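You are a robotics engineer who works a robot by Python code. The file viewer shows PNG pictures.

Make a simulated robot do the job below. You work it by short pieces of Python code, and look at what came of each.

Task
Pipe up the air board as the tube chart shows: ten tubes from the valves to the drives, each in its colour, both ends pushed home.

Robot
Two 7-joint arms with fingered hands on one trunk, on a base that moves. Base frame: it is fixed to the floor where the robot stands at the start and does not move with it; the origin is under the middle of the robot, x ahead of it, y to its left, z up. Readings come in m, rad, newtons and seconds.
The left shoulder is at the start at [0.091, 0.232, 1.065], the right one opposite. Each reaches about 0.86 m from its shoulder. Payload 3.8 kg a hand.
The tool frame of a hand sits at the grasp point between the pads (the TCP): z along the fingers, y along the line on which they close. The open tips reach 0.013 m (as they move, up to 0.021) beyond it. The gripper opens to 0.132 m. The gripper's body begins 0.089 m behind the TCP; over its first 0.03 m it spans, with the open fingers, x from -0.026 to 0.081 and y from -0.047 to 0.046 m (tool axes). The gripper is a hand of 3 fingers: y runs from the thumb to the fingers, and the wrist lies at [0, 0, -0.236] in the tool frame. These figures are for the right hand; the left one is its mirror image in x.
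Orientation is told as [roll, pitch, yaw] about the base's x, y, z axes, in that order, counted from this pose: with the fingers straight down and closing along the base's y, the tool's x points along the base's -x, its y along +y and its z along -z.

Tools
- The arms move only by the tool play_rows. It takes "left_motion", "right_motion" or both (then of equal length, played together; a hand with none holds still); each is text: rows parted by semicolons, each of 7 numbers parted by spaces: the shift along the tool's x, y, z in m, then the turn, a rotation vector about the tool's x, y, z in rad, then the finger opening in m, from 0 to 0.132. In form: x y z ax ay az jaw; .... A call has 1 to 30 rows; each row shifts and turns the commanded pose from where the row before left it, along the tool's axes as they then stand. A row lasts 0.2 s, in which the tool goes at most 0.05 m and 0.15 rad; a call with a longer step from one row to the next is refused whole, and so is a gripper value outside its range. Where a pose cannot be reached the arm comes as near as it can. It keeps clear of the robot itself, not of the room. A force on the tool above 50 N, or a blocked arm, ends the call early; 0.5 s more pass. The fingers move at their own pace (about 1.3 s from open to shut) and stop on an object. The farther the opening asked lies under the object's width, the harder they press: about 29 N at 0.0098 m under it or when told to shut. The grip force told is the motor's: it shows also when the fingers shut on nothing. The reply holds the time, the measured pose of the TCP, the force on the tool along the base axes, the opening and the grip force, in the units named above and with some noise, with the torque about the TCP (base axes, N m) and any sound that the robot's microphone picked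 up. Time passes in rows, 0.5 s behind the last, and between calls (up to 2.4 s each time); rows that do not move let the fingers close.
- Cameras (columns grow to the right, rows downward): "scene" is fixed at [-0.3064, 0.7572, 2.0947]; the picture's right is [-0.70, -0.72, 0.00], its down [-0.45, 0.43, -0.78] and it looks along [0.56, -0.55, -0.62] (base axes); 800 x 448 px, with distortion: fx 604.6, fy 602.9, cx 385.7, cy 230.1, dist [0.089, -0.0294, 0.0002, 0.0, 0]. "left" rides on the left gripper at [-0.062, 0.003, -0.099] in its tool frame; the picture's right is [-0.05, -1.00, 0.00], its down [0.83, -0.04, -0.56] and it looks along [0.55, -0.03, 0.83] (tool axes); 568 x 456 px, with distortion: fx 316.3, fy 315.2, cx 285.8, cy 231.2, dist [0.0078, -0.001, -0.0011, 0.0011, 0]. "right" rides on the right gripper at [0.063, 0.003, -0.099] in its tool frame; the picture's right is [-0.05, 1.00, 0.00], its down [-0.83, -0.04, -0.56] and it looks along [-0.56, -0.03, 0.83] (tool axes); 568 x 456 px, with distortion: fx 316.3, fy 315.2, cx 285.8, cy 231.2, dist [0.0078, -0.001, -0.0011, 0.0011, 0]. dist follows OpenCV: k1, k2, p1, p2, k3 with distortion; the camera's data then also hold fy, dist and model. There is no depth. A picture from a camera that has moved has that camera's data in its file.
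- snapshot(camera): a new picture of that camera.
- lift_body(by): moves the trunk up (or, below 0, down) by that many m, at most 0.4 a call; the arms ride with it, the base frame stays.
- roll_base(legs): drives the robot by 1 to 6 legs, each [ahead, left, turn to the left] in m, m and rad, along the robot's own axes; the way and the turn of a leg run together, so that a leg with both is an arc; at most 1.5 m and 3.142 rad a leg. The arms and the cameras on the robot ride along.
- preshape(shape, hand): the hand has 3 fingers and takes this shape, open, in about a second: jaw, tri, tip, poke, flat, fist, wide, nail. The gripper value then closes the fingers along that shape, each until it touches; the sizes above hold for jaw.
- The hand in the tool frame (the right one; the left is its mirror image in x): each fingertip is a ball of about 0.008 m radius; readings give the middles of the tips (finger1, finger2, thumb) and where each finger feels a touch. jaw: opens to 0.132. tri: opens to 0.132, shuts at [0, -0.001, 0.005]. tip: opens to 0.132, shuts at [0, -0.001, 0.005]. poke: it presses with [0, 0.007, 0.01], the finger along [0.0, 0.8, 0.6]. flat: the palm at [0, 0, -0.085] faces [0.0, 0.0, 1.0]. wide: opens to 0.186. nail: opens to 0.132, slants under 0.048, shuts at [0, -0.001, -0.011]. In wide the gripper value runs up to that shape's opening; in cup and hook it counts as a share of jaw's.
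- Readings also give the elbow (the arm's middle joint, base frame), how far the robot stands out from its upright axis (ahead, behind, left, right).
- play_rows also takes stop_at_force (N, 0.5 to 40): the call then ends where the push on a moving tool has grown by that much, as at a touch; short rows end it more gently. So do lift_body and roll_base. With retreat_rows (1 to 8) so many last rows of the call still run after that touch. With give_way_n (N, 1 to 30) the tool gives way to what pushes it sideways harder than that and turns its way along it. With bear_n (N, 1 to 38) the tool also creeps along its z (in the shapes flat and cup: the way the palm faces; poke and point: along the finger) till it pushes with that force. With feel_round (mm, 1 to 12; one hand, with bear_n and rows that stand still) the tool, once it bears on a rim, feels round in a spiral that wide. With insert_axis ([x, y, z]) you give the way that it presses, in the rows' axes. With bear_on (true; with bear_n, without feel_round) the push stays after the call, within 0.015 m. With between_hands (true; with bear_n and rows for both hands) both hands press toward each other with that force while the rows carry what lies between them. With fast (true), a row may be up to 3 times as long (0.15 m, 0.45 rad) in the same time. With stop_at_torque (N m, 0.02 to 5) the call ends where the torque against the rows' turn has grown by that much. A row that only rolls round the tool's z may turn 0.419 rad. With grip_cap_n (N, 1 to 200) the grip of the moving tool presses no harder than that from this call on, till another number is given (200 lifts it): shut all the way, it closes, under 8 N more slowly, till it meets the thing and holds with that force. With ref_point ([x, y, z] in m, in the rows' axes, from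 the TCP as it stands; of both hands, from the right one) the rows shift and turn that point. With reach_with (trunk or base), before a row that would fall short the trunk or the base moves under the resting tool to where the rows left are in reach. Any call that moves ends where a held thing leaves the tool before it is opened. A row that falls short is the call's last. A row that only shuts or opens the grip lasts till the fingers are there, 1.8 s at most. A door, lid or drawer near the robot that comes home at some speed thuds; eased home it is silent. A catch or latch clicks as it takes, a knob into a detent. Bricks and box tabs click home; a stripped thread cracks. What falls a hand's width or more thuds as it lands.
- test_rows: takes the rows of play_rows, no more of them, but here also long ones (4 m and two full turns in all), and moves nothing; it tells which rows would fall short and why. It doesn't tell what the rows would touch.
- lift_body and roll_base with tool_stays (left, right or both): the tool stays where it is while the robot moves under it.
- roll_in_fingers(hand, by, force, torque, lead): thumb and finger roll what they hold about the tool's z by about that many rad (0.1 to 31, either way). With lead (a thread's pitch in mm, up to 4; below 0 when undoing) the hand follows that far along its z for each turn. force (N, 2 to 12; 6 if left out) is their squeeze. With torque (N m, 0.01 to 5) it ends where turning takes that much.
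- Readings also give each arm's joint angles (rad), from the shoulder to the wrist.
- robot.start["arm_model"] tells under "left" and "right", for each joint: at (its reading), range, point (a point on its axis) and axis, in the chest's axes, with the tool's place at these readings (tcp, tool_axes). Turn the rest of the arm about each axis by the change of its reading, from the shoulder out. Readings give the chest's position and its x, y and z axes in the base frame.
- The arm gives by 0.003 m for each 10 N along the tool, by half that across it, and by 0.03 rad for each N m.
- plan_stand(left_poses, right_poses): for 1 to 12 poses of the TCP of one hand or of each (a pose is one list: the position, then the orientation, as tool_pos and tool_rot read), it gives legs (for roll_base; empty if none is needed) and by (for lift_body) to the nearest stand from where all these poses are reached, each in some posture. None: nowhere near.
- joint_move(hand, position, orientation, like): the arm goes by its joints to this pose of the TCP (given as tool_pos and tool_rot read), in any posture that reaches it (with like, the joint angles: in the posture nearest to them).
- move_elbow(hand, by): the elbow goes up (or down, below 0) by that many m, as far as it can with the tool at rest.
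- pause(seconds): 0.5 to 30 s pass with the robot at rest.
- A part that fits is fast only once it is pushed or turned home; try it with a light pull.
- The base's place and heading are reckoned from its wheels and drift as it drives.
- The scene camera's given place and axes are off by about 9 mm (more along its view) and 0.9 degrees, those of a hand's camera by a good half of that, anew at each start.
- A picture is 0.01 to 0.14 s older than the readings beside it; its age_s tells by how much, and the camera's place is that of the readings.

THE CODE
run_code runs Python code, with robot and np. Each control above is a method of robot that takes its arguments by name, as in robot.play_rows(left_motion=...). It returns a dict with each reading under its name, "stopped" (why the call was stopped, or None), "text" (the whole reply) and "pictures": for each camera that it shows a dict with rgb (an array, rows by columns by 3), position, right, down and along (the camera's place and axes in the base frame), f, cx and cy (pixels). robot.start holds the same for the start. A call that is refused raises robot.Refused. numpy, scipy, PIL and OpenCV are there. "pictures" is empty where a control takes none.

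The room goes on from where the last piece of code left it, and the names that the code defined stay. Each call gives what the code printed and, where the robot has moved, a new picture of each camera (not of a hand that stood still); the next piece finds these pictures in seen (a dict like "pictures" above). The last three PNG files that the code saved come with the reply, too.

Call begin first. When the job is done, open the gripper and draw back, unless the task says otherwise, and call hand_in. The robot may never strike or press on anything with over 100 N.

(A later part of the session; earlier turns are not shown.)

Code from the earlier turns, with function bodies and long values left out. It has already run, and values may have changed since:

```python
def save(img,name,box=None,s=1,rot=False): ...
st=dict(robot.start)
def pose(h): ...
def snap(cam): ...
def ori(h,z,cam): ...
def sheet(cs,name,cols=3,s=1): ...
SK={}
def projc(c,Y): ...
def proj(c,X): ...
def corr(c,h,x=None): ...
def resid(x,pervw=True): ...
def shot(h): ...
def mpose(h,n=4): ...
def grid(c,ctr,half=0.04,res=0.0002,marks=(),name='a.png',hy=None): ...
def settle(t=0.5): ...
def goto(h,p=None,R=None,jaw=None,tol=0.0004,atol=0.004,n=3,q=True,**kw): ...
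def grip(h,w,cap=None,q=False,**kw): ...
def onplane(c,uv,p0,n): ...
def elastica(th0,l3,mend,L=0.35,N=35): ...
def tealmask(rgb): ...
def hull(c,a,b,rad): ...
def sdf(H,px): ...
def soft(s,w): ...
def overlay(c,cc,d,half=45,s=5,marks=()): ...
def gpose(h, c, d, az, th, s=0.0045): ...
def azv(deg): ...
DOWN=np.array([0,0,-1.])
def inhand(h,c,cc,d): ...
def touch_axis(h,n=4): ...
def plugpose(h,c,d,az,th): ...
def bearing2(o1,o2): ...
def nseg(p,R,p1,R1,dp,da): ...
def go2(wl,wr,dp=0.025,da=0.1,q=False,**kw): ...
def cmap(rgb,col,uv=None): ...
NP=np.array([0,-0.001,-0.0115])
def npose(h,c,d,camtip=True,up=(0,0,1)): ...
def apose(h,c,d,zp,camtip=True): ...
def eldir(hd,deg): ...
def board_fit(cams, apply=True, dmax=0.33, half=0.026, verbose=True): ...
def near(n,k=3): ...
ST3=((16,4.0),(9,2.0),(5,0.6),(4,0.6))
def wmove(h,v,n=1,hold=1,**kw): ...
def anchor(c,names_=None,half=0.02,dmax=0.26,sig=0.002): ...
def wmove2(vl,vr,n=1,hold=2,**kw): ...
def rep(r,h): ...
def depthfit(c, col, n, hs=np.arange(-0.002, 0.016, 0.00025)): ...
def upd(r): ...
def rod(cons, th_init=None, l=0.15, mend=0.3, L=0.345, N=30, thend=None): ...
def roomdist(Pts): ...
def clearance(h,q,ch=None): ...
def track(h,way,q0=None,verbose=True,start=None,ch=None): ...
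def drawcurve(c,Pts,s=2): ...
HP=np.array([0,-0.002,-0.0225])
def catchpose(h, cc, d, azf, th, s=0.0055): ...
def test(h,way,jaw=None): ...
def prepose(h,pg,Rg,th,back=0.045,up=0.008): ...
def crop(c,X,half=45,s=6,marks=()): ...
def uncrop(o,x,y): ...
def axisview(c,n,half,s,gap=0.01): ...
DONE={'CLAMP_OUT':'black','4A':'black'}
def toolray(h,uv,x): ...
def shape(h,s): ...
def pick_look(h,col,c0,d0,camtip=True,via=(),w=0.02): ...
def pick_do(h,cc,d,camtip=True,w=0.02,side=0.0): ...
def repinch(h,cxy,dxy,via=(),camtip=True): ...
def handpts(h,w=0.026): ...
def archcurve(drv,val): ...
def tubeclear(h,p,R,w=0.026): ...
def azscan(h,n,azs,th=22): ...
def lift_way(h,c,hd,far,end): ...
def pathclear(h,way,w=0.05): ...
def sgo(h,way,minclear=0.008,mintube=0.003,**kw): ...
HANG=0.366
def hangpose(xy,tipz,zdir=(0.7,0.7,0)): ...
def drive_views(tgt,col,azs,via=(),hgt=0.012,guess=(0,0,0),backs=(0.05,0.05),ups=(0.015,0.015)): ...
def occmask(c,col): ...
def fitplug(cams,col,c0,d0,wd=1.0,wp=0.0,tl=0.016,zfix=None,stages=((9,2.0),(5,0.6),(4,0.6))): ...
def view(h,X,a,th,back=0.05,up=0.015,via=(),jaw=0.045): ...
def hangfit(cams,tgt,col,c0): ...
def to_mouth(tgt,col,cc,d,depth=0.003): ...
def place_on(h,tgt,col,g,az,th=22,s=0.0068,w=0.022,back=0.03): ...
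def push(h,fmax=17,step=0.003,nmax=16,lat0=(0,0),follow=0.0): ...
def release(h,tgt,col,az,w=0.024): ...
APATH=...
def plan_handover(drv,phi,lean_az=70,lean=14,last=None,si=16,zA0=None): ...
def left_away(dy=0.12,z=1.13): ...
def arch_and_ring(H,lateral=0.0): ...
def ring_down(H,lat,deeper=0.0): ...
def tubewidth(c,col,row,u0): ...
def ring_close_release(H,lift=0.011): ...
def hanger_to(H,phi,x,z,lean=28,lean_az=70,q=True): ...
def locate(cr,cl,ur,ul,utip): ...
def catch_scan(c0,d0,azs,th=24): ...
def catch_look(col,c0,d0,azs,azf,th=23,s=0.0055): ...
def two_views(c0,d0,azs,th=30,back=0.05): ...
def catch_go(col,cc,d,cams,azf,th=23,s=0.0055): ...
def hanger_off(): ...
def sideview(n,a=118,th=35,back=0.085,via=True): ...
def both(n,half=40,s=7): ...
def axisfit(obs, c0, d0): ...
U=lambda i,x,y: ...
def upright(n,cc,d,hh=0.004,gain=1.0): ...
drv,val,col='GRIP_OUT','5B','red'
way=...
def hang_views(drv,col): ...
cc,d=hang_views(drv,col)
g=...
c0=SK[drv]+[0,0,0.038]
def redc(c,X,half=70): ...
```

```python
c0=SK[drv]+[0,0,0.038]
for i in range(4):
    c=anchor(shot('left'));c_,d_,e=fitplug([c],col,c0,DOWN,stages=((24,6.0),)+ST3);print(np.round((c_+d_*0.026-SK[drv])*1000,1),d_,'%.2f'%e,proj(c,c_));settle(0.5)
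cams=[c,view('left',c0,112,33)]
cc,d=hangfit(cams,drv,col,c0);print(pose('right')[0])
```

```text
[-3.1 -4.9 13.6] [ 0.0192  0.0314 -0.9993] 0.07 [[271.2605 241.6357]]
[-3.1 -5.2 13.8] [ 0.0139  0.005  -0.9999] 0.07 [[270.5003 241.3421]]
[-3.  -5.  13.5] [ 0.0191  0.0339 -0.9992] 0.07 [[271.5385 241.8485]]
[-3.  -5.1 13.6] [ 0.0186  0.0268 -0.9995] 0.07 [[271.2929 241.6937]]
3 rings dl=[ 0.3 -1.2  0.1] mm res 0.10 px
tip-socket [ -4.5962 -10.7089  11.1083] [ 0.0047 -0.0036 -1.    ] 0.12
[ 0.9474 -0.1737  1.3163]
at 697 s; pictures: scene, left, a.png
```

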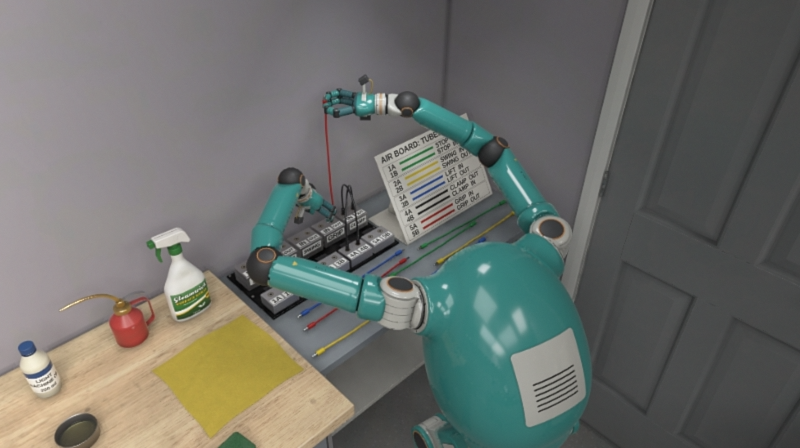

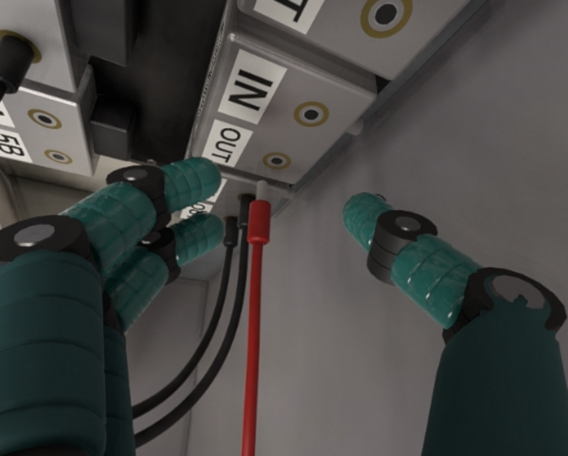

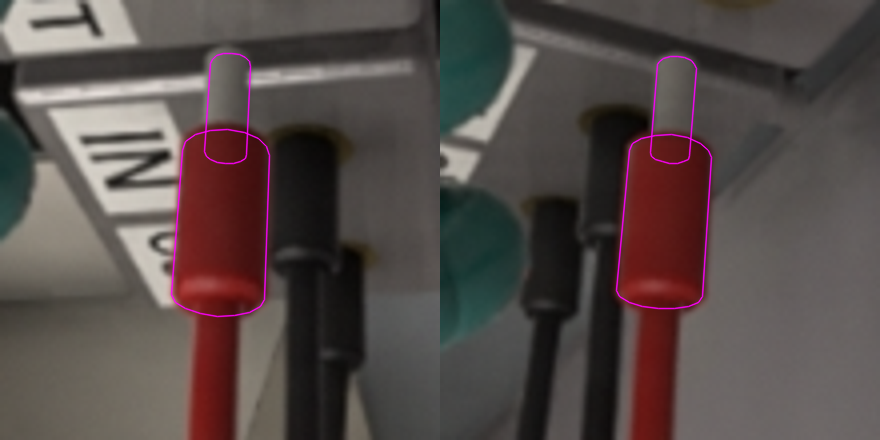

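```python
def tipz_kin():
    p,R=pose('right');return (p+R@NP)[2]-HANG-0.026
print(tipz_kin()-SK[drv][2])
def meas_hang(tgt,col,guess,zt,wide=False):
    c=anchor(shot('left'));g=np.array(guess,float);g[2]=zt+0.026
    cc,d,e=fitplug([c],col,g,DOWN,zfix=g[2],wd=6,stages=(((24,6.0),) if wide else ())+ST3);return c,cc,d,e
def to_mouth2(tgt,col,dz=0.0,hover=0.006,depth=0.0028):
    S_=SK[tgt];ims=[];guess=S_.copy()
    for it in range(3):
        c,cc,d,e=meas_hang(tgt,col,guess,tipz_kin()+dz,it==0);t=cc+d*0.026-S_;print(' hover tip',np.round(t*1000,1),'%.2f'%e)
        if it and np.linalg.norm(t[:2])<0.0012: break
        if it==2 and np.linalg.norm(t[:2])<0.002: break
        wmove('right',np.array([0,0,hover])-t,3,1);settle(1)
    ims.append(overlay(c,cc,d,55,4,[S_]))
    wmove('right',[0,0,-(tipz_kin()+dz-S_[2]+depth)],4,2);settle()
    c,cc,d,e=meas_hang(tgt,col,S_,S_[2]);t=cc+d*0.026-S_
    g,c2,d2=depthfit(c,col,tgt);print(' down: tip if on top',np.round(t*1000,1),'gap if in mouth %.1f'%g,d2)
    ims+=[overlay(c,cc,d,55,4,[S_]),overlay(c,c2,d2,55,4,[S_])];save(np.hstack(ims),'a.png');return g,t
view('left',c0,80,18,0.04,0.01)
g,t=to_mouth2(drv,col)
```

```text
0.013201581929813244
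2 rings dl=[ 0.4 -0.9  0.2] mm res 0.17 px
 hover tip [-3.1 -6.9 13.2] 0.07
 hover tip [-0.8 -2.5  5.3] 0.09
 hover tip [1.  1.9 7.2] 0.08
 down: tip if on top [0.  0.1 0. ] gap if in mouth 14.9 [ 0.0026  0.0008 -1.    ]
at 709 s; pictures: scene, right, left, a.png
```

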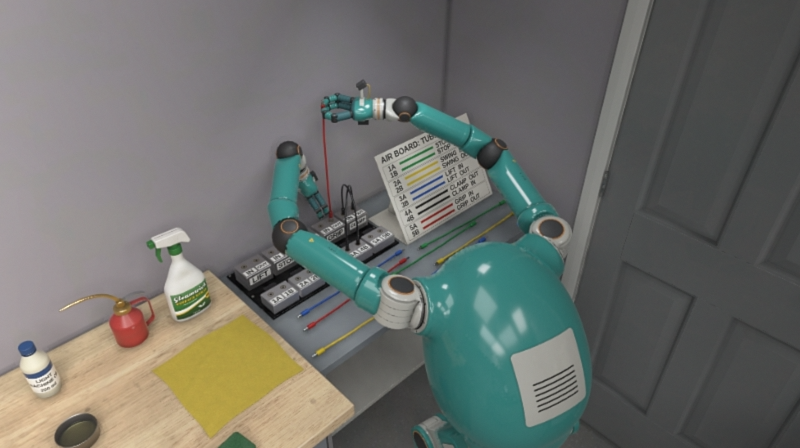

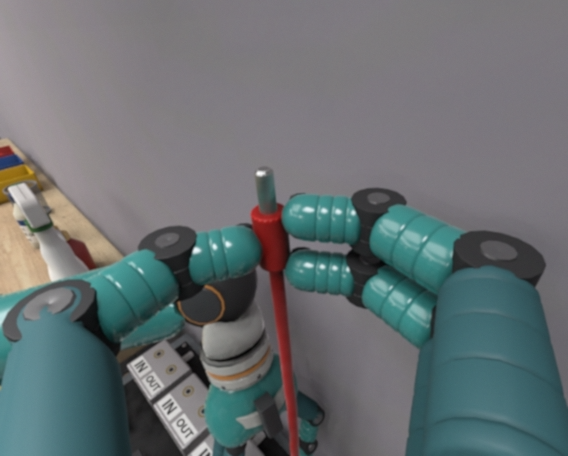

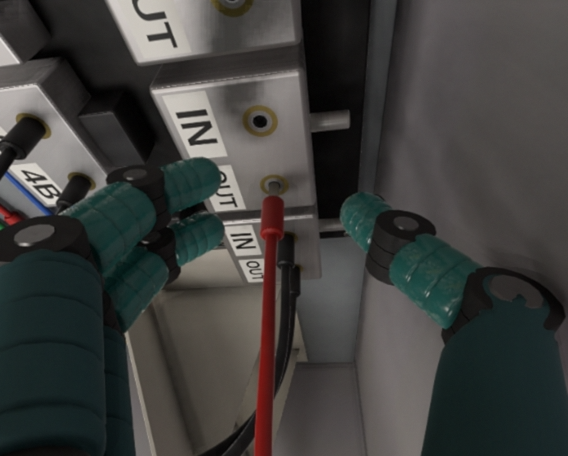

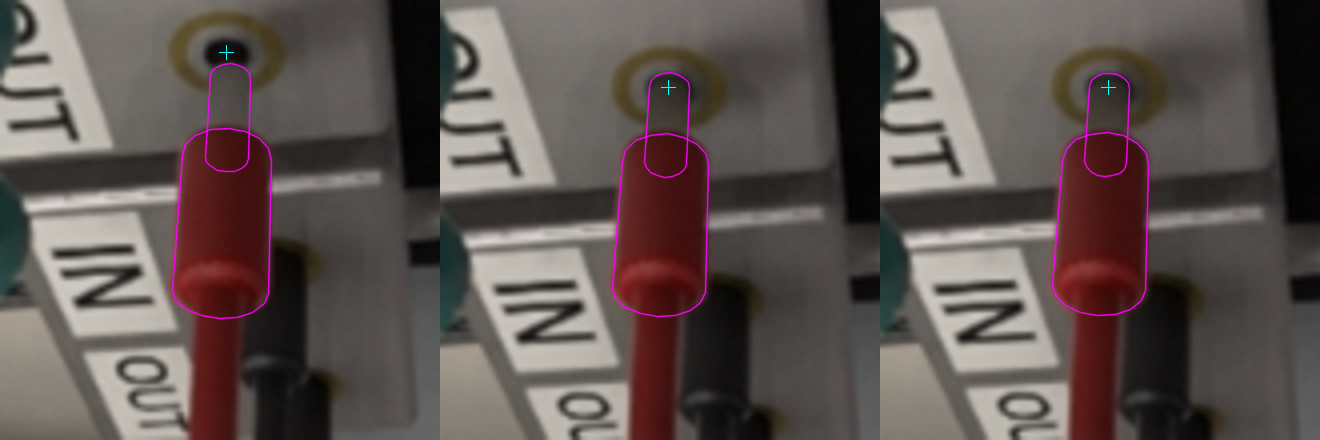

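```python
print(tipz_kin()-SK[drv][2])
wmove('right',[0,0,-0.002],2,2);settle()
c=anchor(shot('left'));g,c2,d2=depthfit(c,col,drv);print(g,d2,tipz_kin()-SK[drv][2]);save(overlay(c,c2,d2,55,6,[SK[drv]]),'a.png')
```

```text
-0.001209740283269145
13.671689797212842 [ 0.1195  0.007  -0.9928] -0.0021984294057117992
at 710 s; pictures: scene, a.png
```

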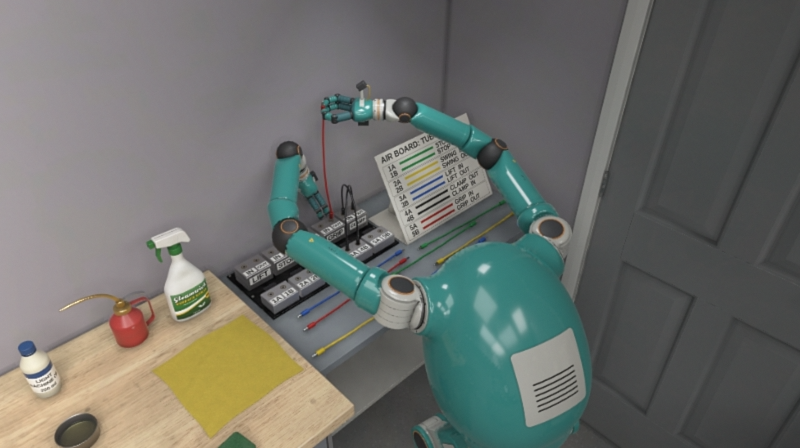

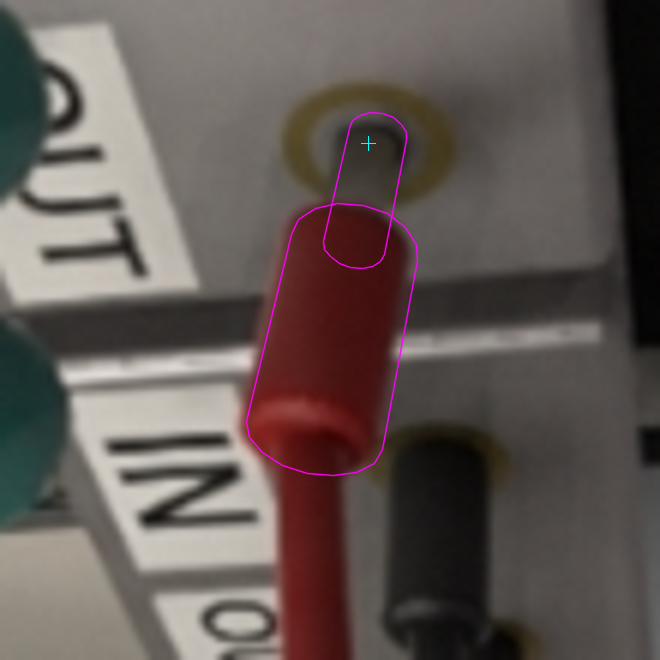

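```python
im,g=place_on('left',drv,col,13.6,88);save(im,'a.png',None,1.5);print(tipz_kin()-SK[drv][2])
```

```text
hand error [0.4 0.5 1.4] gap 8.4 [ 0.1839  0.2565 -0.9489] 2 rings dl=[ 0.6 -0.9  0.2] mm res 0.09 px
-0.0036097134540260534
at 717 s; pictures: scene, left, a.png
```

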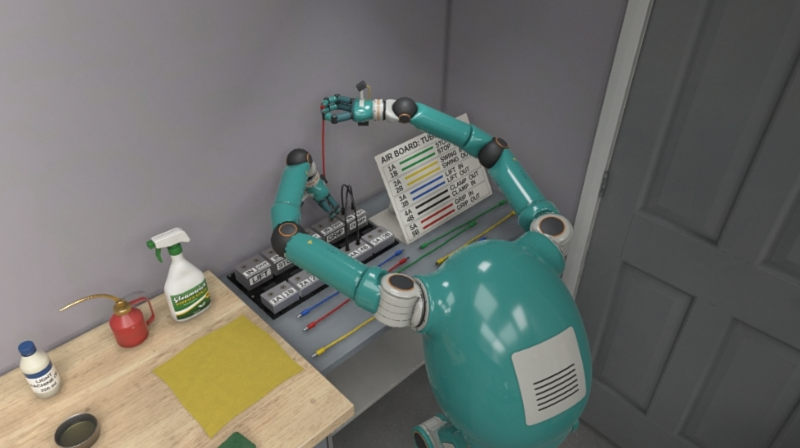

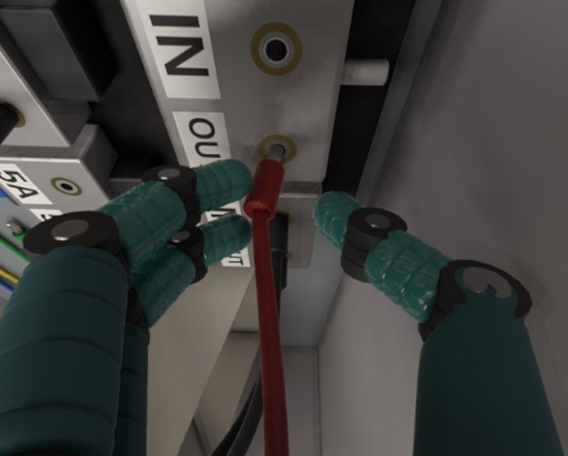

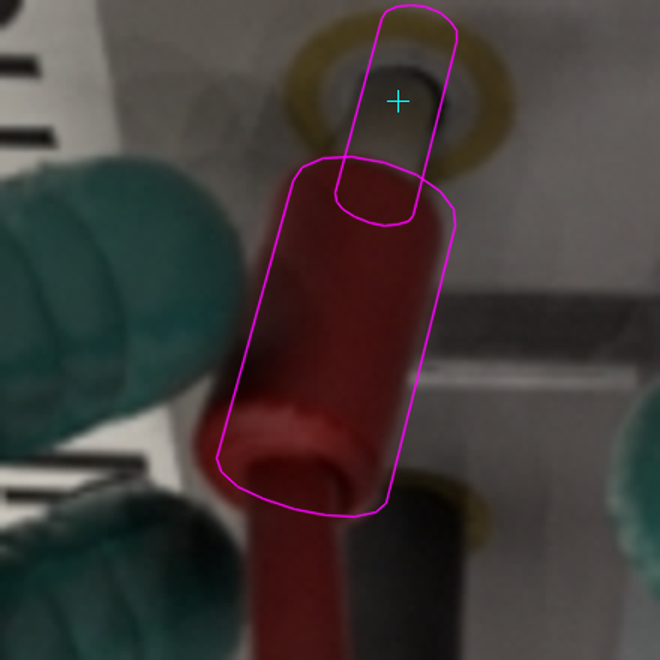

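```python
wmove('right',[0,0,0.002],2,2);settle()
c=anchor(shot('left'));g,c2,d2=depthfit(c,col,drv);print(g,d2,tipz_kin()-SK[drv][2])
c3,d3,e=fitplug([c],col,SK[drv]+[0,0,0.025],DOWN,stages=ST3);print((c3+d3*0.026-SK[drv])*1000,d3,e,inhand('left',c,c3,d3))
save(np.hstack([overlay(c,c2,d2,55,5,[SK[drv]]),overlay(c,c3,d3,55,5,[SK[drv]])]),'a.png')
```

```text
13.44585721055661 [-0.0127  0.0137 -0.9998] -0.0014097768203025218
[ 0.5012  0.5093 -2.039 ] [ 0.0063  0.0703 -0.9975] 0.10119489442921673 (array([-0.0017,  0.0027,  0.0139]), array([-0.4354, -0.0104,  0.9002]))
at 718 s; pictures: scene, a.png
```

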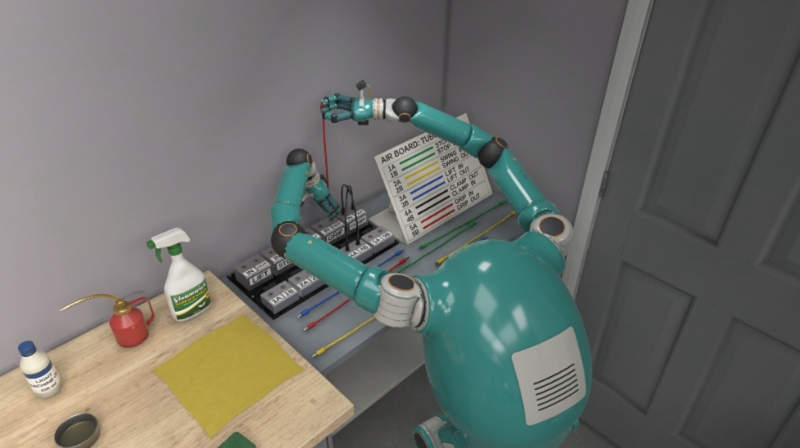

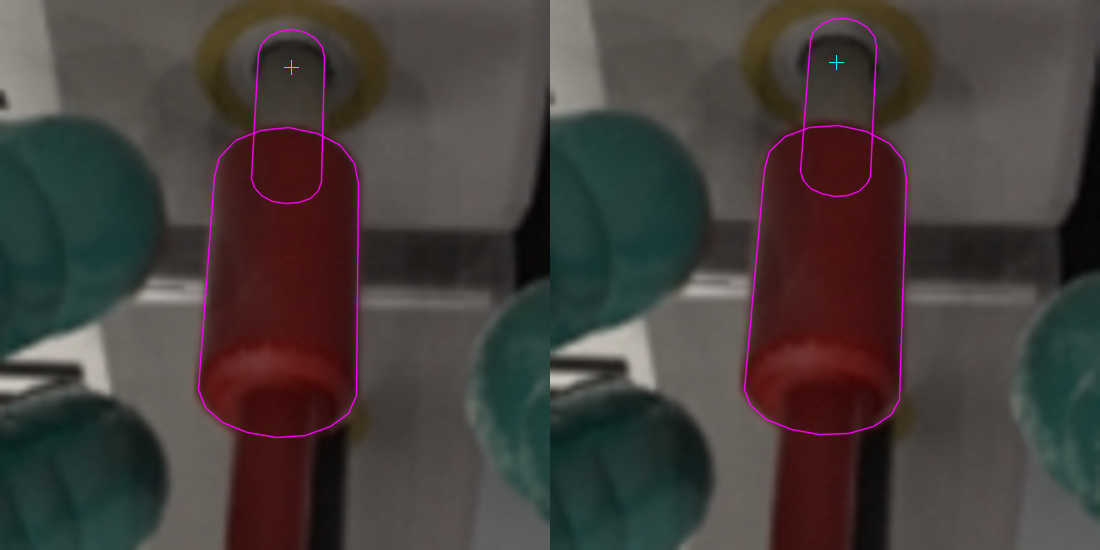

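```python
r=grip('left',0.002,cap=9,q=True);rep(r,'left');a=snap('left')
sn=push('left',follow=0.016);save(np.hstack([a['rgb'],snap('left')['rgb']]),'a.png')
if sn:
    im,g=release('left',drv,col,88);save(im,'b.png')
```

```text
p [ 0.9486 -0.1695  0.9479] F [-0.34, 0.1, 0.03] w 0.0039 g 8.9   [[-0.0074, 0.0071, 0.0113], [0.006, 0.005, 0.0051], [0.0006, -0.0041, 0.0032]]
 push -2:2N, -4:3N, -6:4N, -7:6N, -9:9N, -11:11N, -14:10N snap, -16:13N, -17:14N, -20:16N | side [1.2 0.2] w 4.7
 final gap -0.0 [-0.0044 -0.008  -1.    ] 1 rings dl=[ 0.5 -0.8  0.7] mm res 0.02 px
at 734 s; pictures: scene, right, left, a.png, b.png
```

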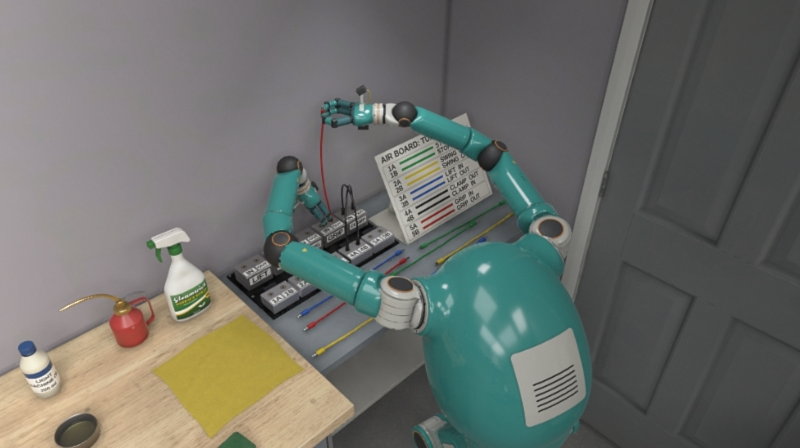

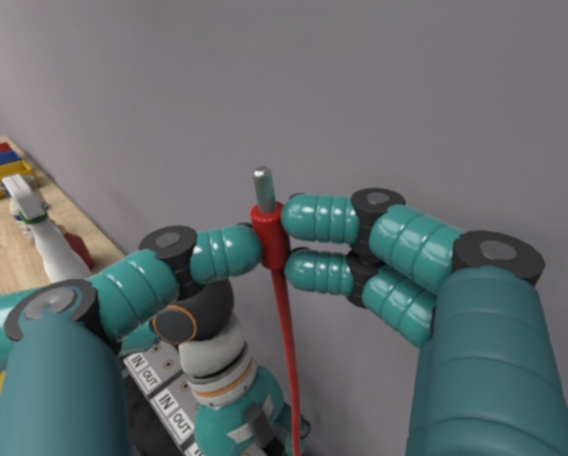

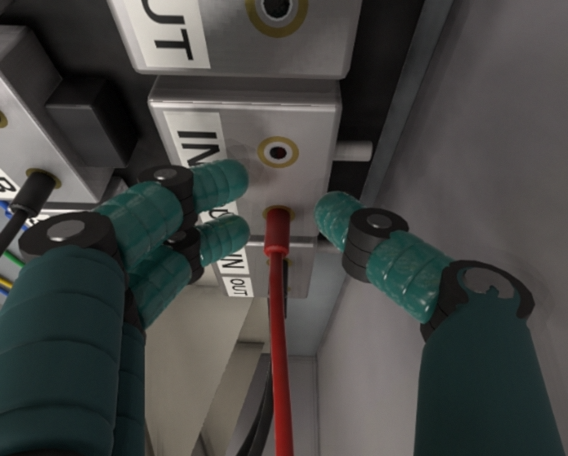

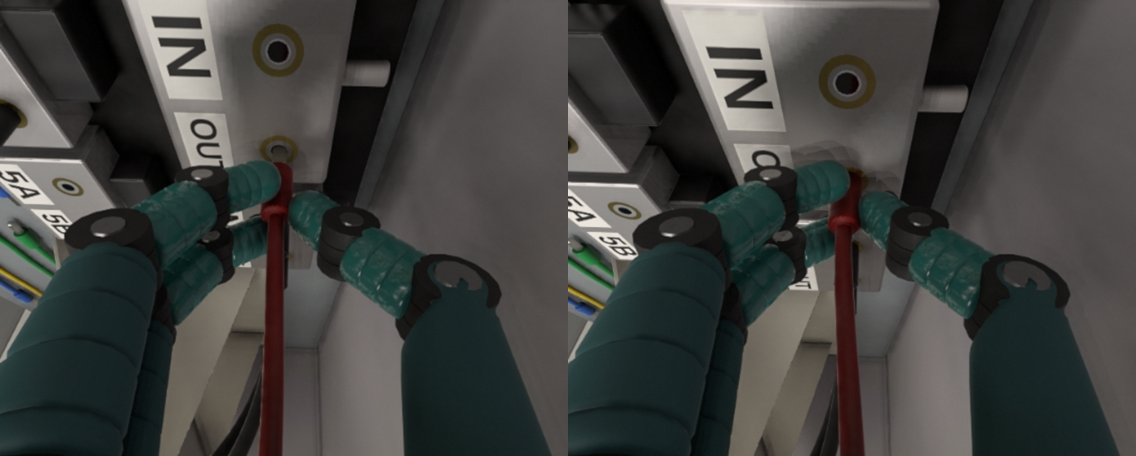

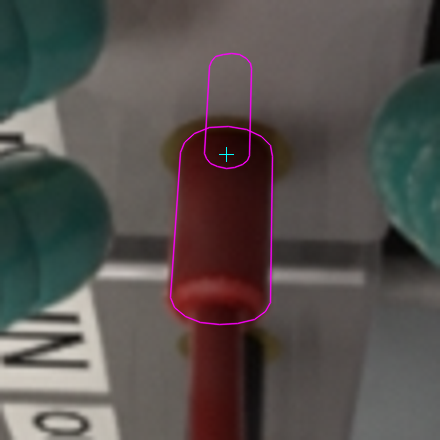

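```python
DONE[drv]=col
left_away(0.2)
print(APATH)
for phi in (132,140,148):
    H=plan_handover(drv,phi,lean=18);track('right',H['wayA']);print(phi,test('right',H['wayA'],0.0)[:100],pathclear('right',H['wayA'],0.007),tubeclear('left',H['pr'],H['Rh'],0.045),H['pr'],H['wayA'][-1][0])
```

```text
[(0.03, 0.35, 80), (0.07, 0.341, 67), (0.12, 0.321, 53), (0.17, 0.287, 36), (0.21, 0.24, 16), (0.23, 0.18, -7), (0.23, 0.13, -27), (0.215, 0.095, -43)]
track right margin 0.61 err 0.0000 clear 0.094 cam-valves [ 2.05  0.42 -1.38  1.9  -0.09 -0.95  0.9 ] [ 0.64 -0.46  1.05]
132 every row is in reach (np.float64(0.0699080531726358), '4A at z0.98 toolz -56') (np.float64(0.024890047830914235), '4A at z1.04 toolz 4') [ 0.8999 -0.1336  1.0572] [ 0.8113 -0.0037  1.0289]
track right margin 0.50 err 0.0000 clear 0.099 cam-shelf [ 1.96  0.54 -1.32  2.   -0.08 -0.77  0.83] [ 0.63 -0.5   1.03]
140 every row is in reach (np.float64(0.05836681400094988), '4A at z0.98 toolz -45') (np.float64(0.01822157946305809), '4A at z1.04 toolz 4') [ 0.8937 -0.1401  1.0572] [ 0.7892 -0.0242  1.0289]
track right margin 0.42 err 0.0000 clear 0.093 upper-shelf [ 1.85  0.64 -1.23  2.06  0.   -0.55  0.68] [ 0.61 -0.54  1.01]
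148 every row is in reach (np.float64(0.05012047706725423), '4A at z0.98 toolz -45') (np.float64(0.009317566754209552), '4B at z1.06 toolz 4') [ 0.8883 -0.1474  1.0572] [ 0.7702 -0.0476  1.0289]
at 736 s; pictures: scene, left
```

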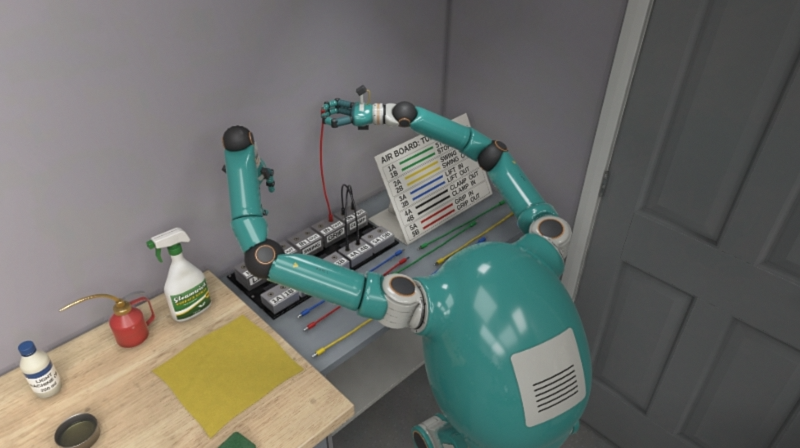

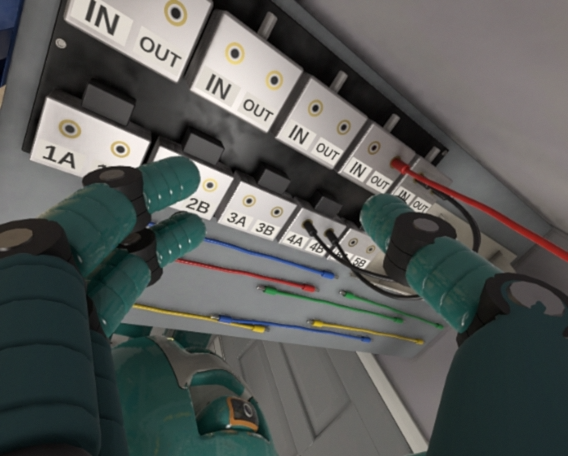

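```python
H=plan_handover(drv,136,lean=18)
c=arch_and_ring(H)
```

```text
p [ 0.7999 -0.0129  1.029 ] F [0.1, 0.1, -0.1] w 0.0066 g 6.5   [[0.0115, 0.0038, -0.0083], [-0.009, 0.0051, -0.007], [0.0008, -0.0062, -0.0088]]
at 749 s; pictures: scene, right, left, a.png
```

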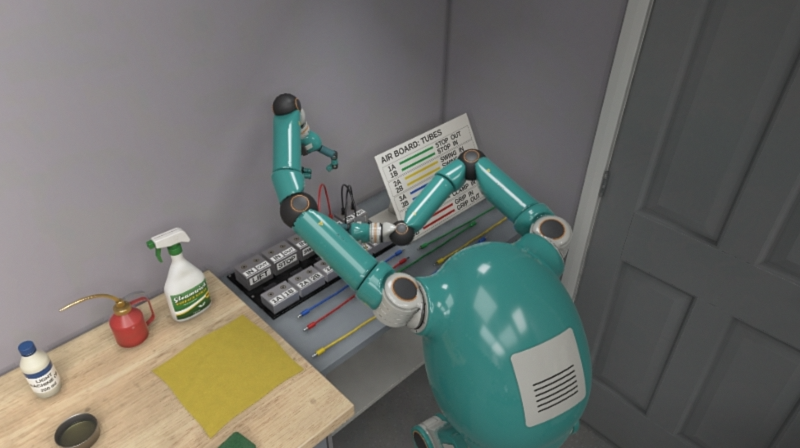

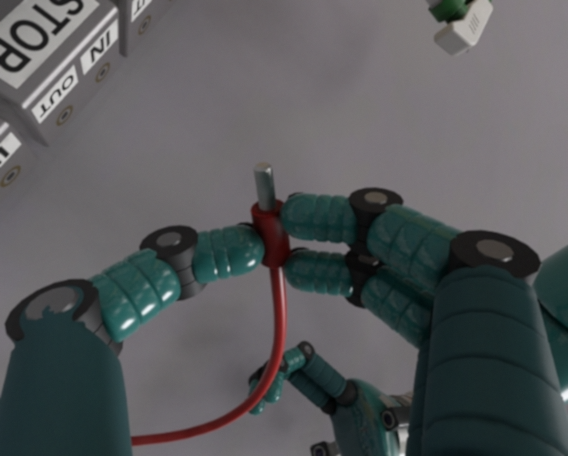

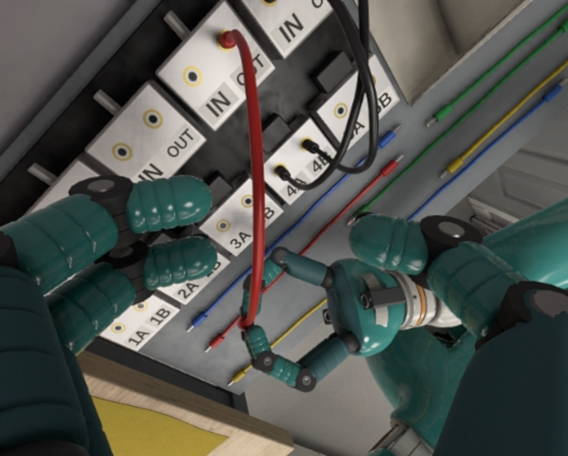

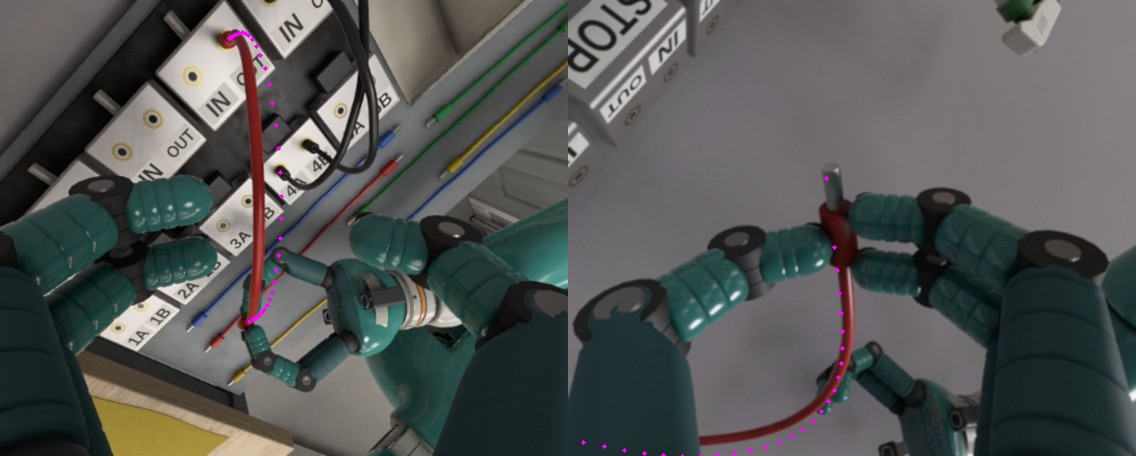

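```python
c=ring_down(H,0.009,0.002);rep(st,'right')
```

```text
p [ 0.7997 -0.0128  1.0291] F [0.0, -0.4, 0.3] w 0.0062 g 6.5   None
at 751 s; pictures: scene, left
```

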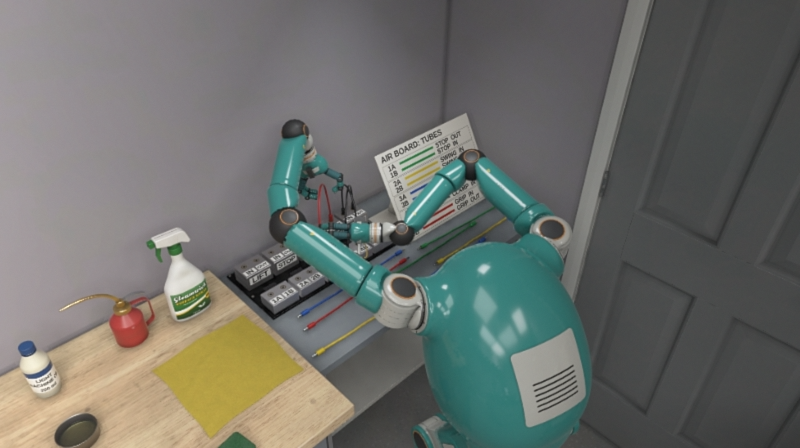

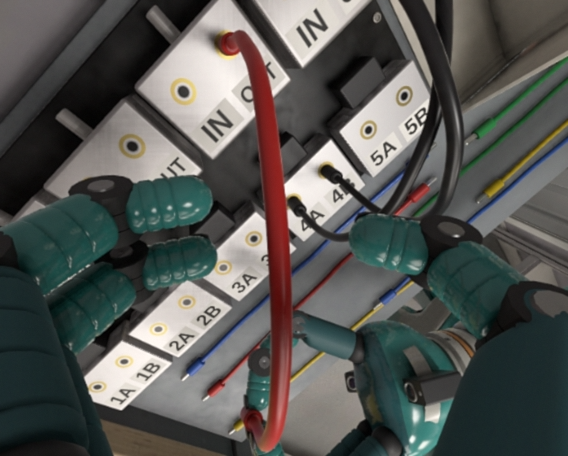

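```python
ring_close_release(H)
sheet([shot('left'),shot('right')],'a.png',2)
```

```text
ring w 0.0001 None
at 760 s; pictures: scene, right, left, a.png
```

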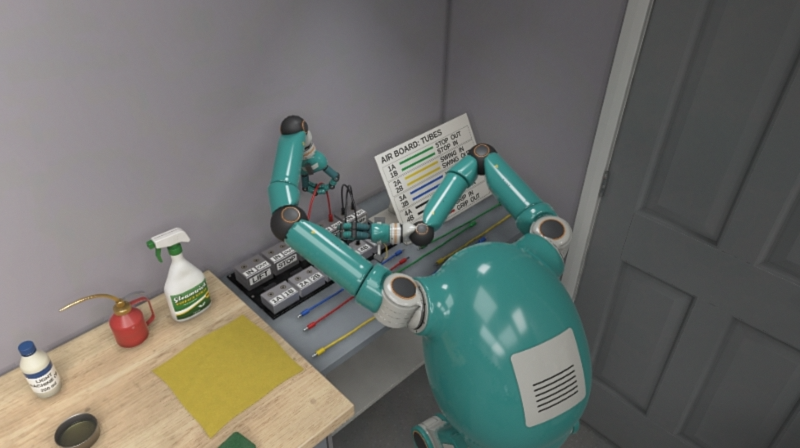

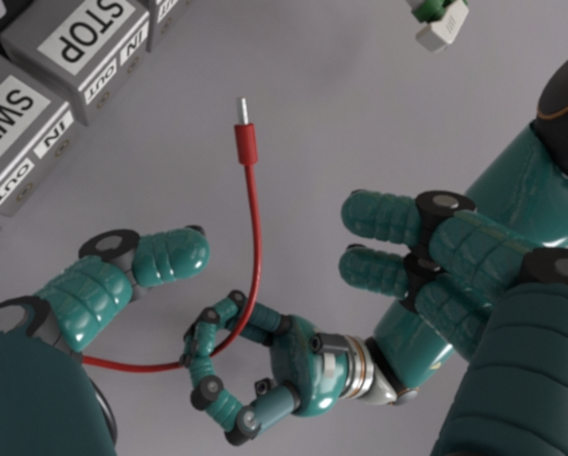

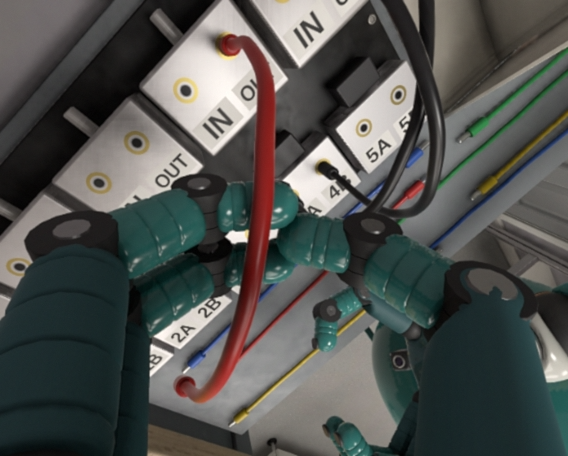

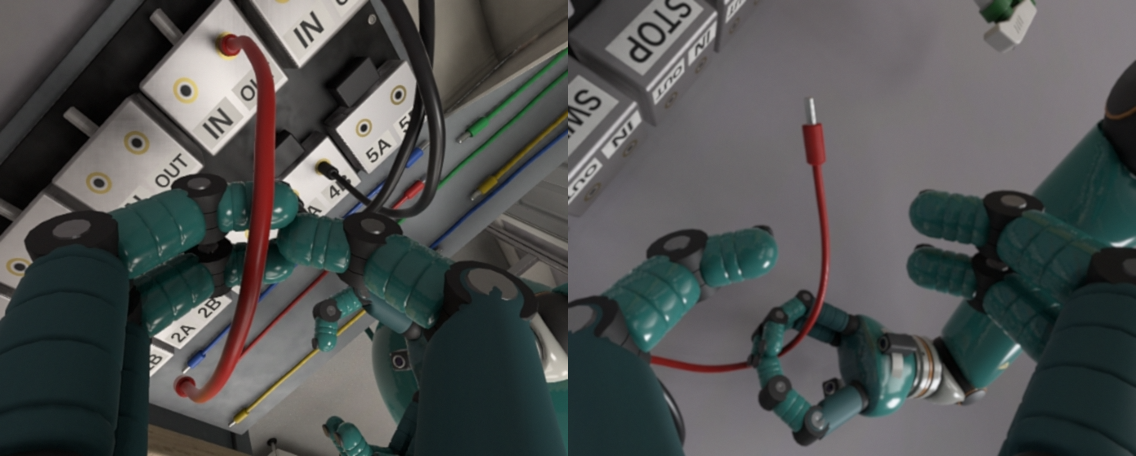

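```python
def right_steep(p=(0.68,-0.18,1.06)):
    p0,R=pose('right')
    sgo('right',[(p0-R[:,2]*0.04,R),(np.array(p),ori('right',[0.6,0.25,-1],azv(200)))],jaw=0.045);shape('right','jaw');grip('right',0.05,q=True)
right_steep()
for phi,z in((155,0.146),(165,0.146),(165,0.155),(172,0.155)):
    u=azv(phi);Rh=ori('left',-azv(70)*np.tan(np.radians(28))+DOWN,-u);p=H['O']+u*0.09+[0,0,z]-Rh@HP;print(phi,z,tubeclear('left',p,Rh,0.0),test('left',[(p,Rh)],0)[:100])
```

```text
155 0.146 (np.float64(0.020749303671839896), '4A at z1.04 toolz 4') every row is in reach
165 0.146 (np.float64(0.011438573613224642), '4B at z1.05 toolz 4') every row is in reach
165 0.155 (np.float64(0.016171954927364226), '4B at z1.05 toolz 4') every row is in reach
172 0.155 (np.float64(0.008384263488912577), '4B at z1.05 toolz 4') every row is in reach
at 766 s; pictures: scene, right
```

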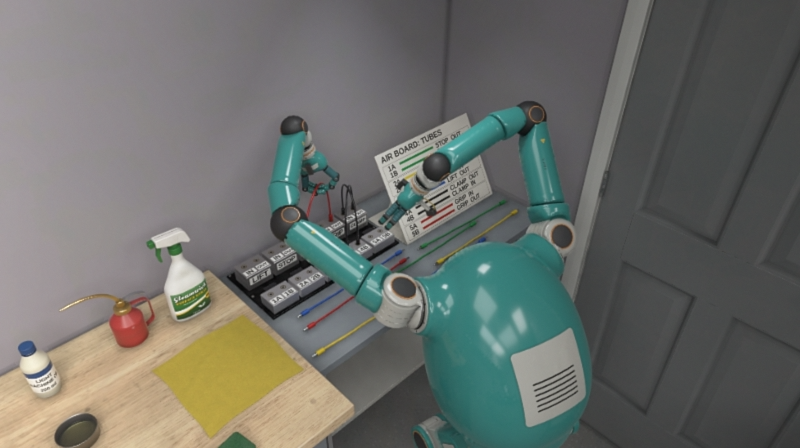

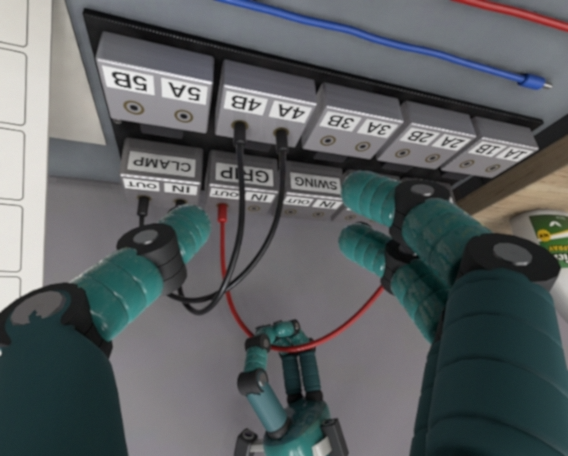

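```python
hanger_to(H,168,0.09,0.153)
cr=shot('right');cl=shot('left');sheet([cr,cl],'a.png',2)
```

```text
hanger clear (np.float64(0.011317722439803665), '4B at z1.05 toolz 4')
at 771 s; pictures: scene, left, a.png
```

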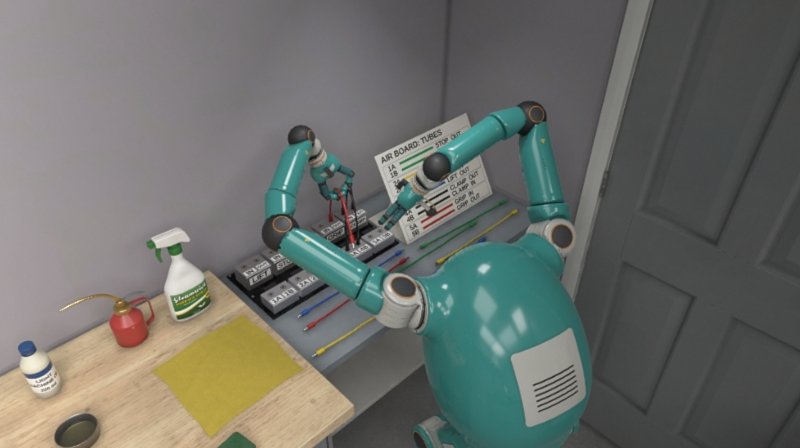

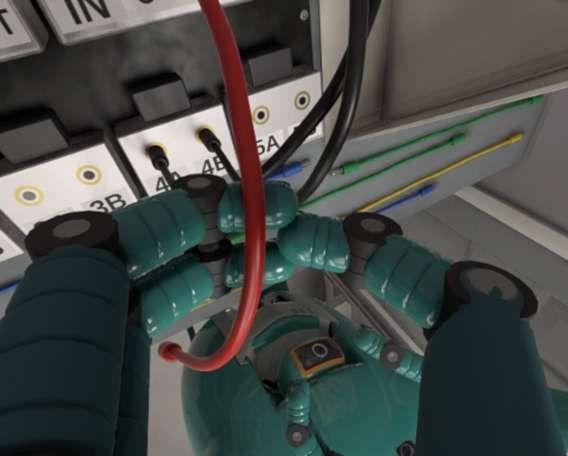

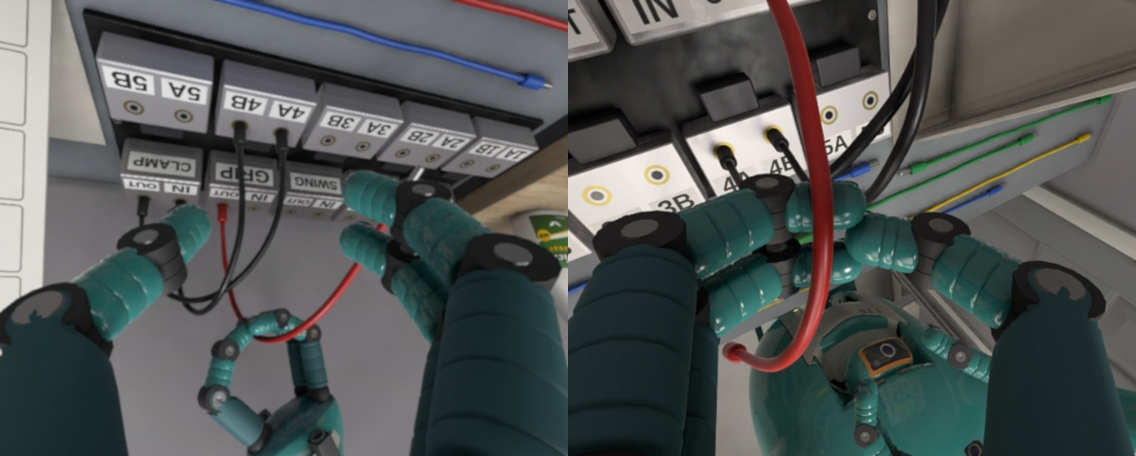

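```python
c0,d0=locate(cr,cl,(402,198),(168,352),(423,168))
catch_scan(c0,d0,(175,190,205),23)
azscan('right','5B',(170,185,200,215))
for a in (170,185,200):
    pg,Rg=gpose('right',SK['5B']+[0,0,0.011],DOWN,azv(a),np.radians(22),0.0055);track('right',[(np.array([0.72,-0.22,1.02]),Rg),(pg,Rg)])
```

```text
[ 0.729  -0.0774  1.0086] [0.0018 0.0018] [-0.702   0.4047 -0.586 ] az 150
track right margin 0.21 err 0.0001 clear 0.076 fore-chart [ 2.27  0.26 -1.02  0.94  2.13 -1.73 -0.32] [ 0.63 -0.39  1.12]
   175 every row is in reach (np.float64(0.05721351333197158), '4B at z1.05 toolz -130')
track right margin 0.23 err 0.0001 clear 0.062 fore-chart [ 2.2   0.32 -0.98  1.05  2.13 -1.64 -0.52] [ 0.64 -0.42  1.1 ]
   190 every row is in reach (np.float64(0.054471424232725926), '4B at z1.05 toolz -130')
track right margin 0.24 err 0.0001 clear 0.043 fore-chart [ 2.13  0.35 -0.93  1.12  2.13 -1.58 -0.75] [ 0.64 -0.43  1.08]
   205 every row is in reach (np.float64(0.044087519190708635), '4B at z1.03 toolz -112')
   5B 170 45 mm 4B at z0.96 toolz -47 | 39 mm 4B at z0.98 toolz -47
   5B 185 48 mm 4B at z0.96 toolz -47 | 42 mm 4B at z0.98 toolz -47
   5B 200 54 mm 4B at z0.96 toolz -47 | 48 mm 4B at z0.98 toolz -47
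   5B 215 61 mm 4B at z0.95 toolz -39 | 55 mm 4B at z0.95 toolz -15
track right margin 0.19 err 0.0001 clear 0.022 hand-chart [ 2.3   0.71 -1.45  1.73  1.46 -1.43 -0.1 ] [ 0.61 -0.53  1.15]
track right margin 0.21 err 0.0001 clear 0.013 hand-chart [ 2.27  0.77 -1.43  1.77  1.47 -1.35 -0.38] [ 0.6  -0.55  1.14]
track right margin 0.24 err 0.0001 clear 0.002 hand-chart [ 2.24  0.83 -1.41  1.77  1.52 -1.27 -0.68] [ 0.59 -0.56  1.14]
at 772 s; pictures: scene
```

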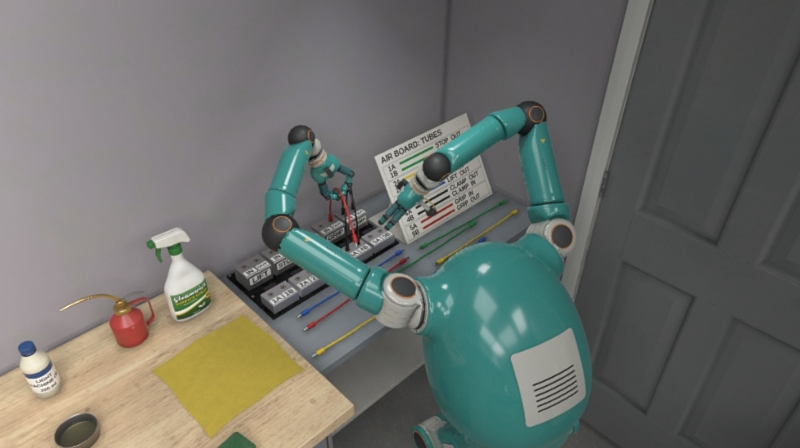

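```python
def chartclear(h,p,R,w):
    A=handpts(h,w);Q=p+A[:,:3]@R.T
    E=np.array([[0.737,-0.314,0.85]])+np.linspace(0,1,60)[:,None]*np.array([0.113,0,0.27])
    D=np.linalg.norm(Q[:,None]-E[None],axis=2)-A[:,3:4];i,j=np.unravel_index(D.argmin(),D.shape);return round(D[i,j],4),A[i].round(3),round((Q[:,1]-A[:,3]).min(),3)
for a in (140,150,160,170):
    for z,w in((0.038,0.003),(0.011,0.003),(0.011,0.02)):
        print(a,z,w,chartclear('right',*gpose('right',SK['5B']+[0,0,z],DOWN,azv(a),np.radians(22),0.0055),w))
catch_scan(c0,d0,(140,155,165),23)
```

```text
140 0.038 0.003 (np.float64(0.0181), array([ 0.   , -0.037, -0.038,  0.012]), np.float64(-0.3))
140 0.011 0.003 (np.float64(0.0143), array([ 0.   , -0.042, -0.045,  0.012]), np.float64(-0.3))
140 0.011 0.02 (np.float64(0.0122), array([ 0.   , -0.046, -0.045,  0.012]), np.float64(-0.303))
150 0.038 0.003 (np.float64(0.0105), array([ 0.   , -0.042, -0.045,  0.012]), np.float64(-0.308))
150 0.011 0.003 (np.float64(0.0067), array([ 0.   , -0.042, -0.045,  0.012]), np.float64(-0.308))
150 0.011 0.02 (np.float64(0.0037), array([ 0.   , -0.046, -0.045,  0.012]), np.float64(-0.311))
160 0.038 0.003 (np.float64(0.0023), array([ 0.   , -0.042, -0.045,  0.012]), np.float64(-0.314))
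160 0.011 0.003 (np.float64(0.0005), array([ 0.   , -0.042, -0.045,  0.012]), np.float64(-0.314))
160 0.011 0.02 (np.float64(-0.0032), array([ 0.   , -0.046, -0.045,  0.012]), np.float64(-0.317))
170 0.038 0.003 (np.float64(-0.0046), array([ 0.   , -0.042, -0.045,  0.012]), np.float64(-0.319))
170 0.011 0.003 (np.float64(-0.0014), array([ 0.   , -0.039, -0.056,  0.012]), np.float64(-0.319))
170 0.011 0.02 (np.float64(-0.0042), array([ 0.   , -0.042, -0.056,  0.012]), np.float64(-0.323))
track right margin 0.00 err 0.0394 clear 0.130 fore-chart [ 2.49 -0.08 -1.2   0.2   2.17 -2.01 -0.11] [ 0.59 -0.27  1.14]
   140 right hand would fall short: row 1, 2 (row 1: joint 6 at its end (1 is at the shoulder); short by 0.008 m and 0.087 rad; (np.float64(0.061968005043383706), '4B at z1.05 toolz -130')
track right margin 0.10 err 0.0001 clear 0.097 fore-chart [ 2.37  0.14 -1.08  0.69  2.14 -1.88 -0.11] [ 0.62 -0.35  1.14]
   155 right hand would fall short: row 2 (row 2: the arm would meet the other arm; short by 0.015 m and 0.0 rad; the last pose (np.float64(0.06027247758981269), '4B at z1.05 toolz -130')
track right margin 0.20 err 0.0001 clear 0.085 fore-chart [ 2.32  0.21 -1.05  0.83  2.14 -1.8  -0.2 ] [ 0.63 -0.37  1.13]
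   165 right hand would fall short: row 2 (row 2: the arm would meet the other arm; short by 0.005 m and 0.0 rad; the last pose (np.float64(0.058844331179877446), '4B at z1.05 toolz -130')
at 772 s; pictures: scene
```

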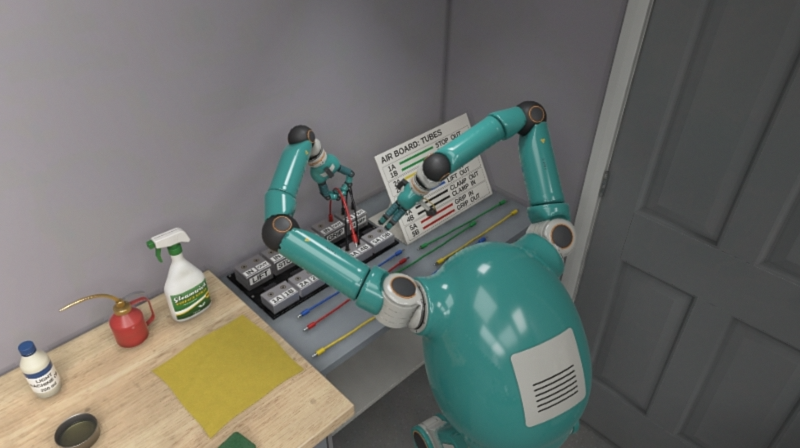

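```python
cc,d,q=catch_look(col,c0,d0,(220,172),180,th=25)
```

```text
[ 0.7317 -0.0722  0.9896] [-0.6231  0.328  -0.71  ] 0.55 ['0 rings dl=[0. 0. 0.] mm res 0.00 px', '0 rings dl=[0. 0. 0.] mm res 0.00 px']
in hand [-11.    5.5  67.4] [ 0.4414  0.0388 -0.8965] fit shift [ -1.5  19.7 -50. ] 2.62
at 782 s; pictures: scene, right, a.png
```

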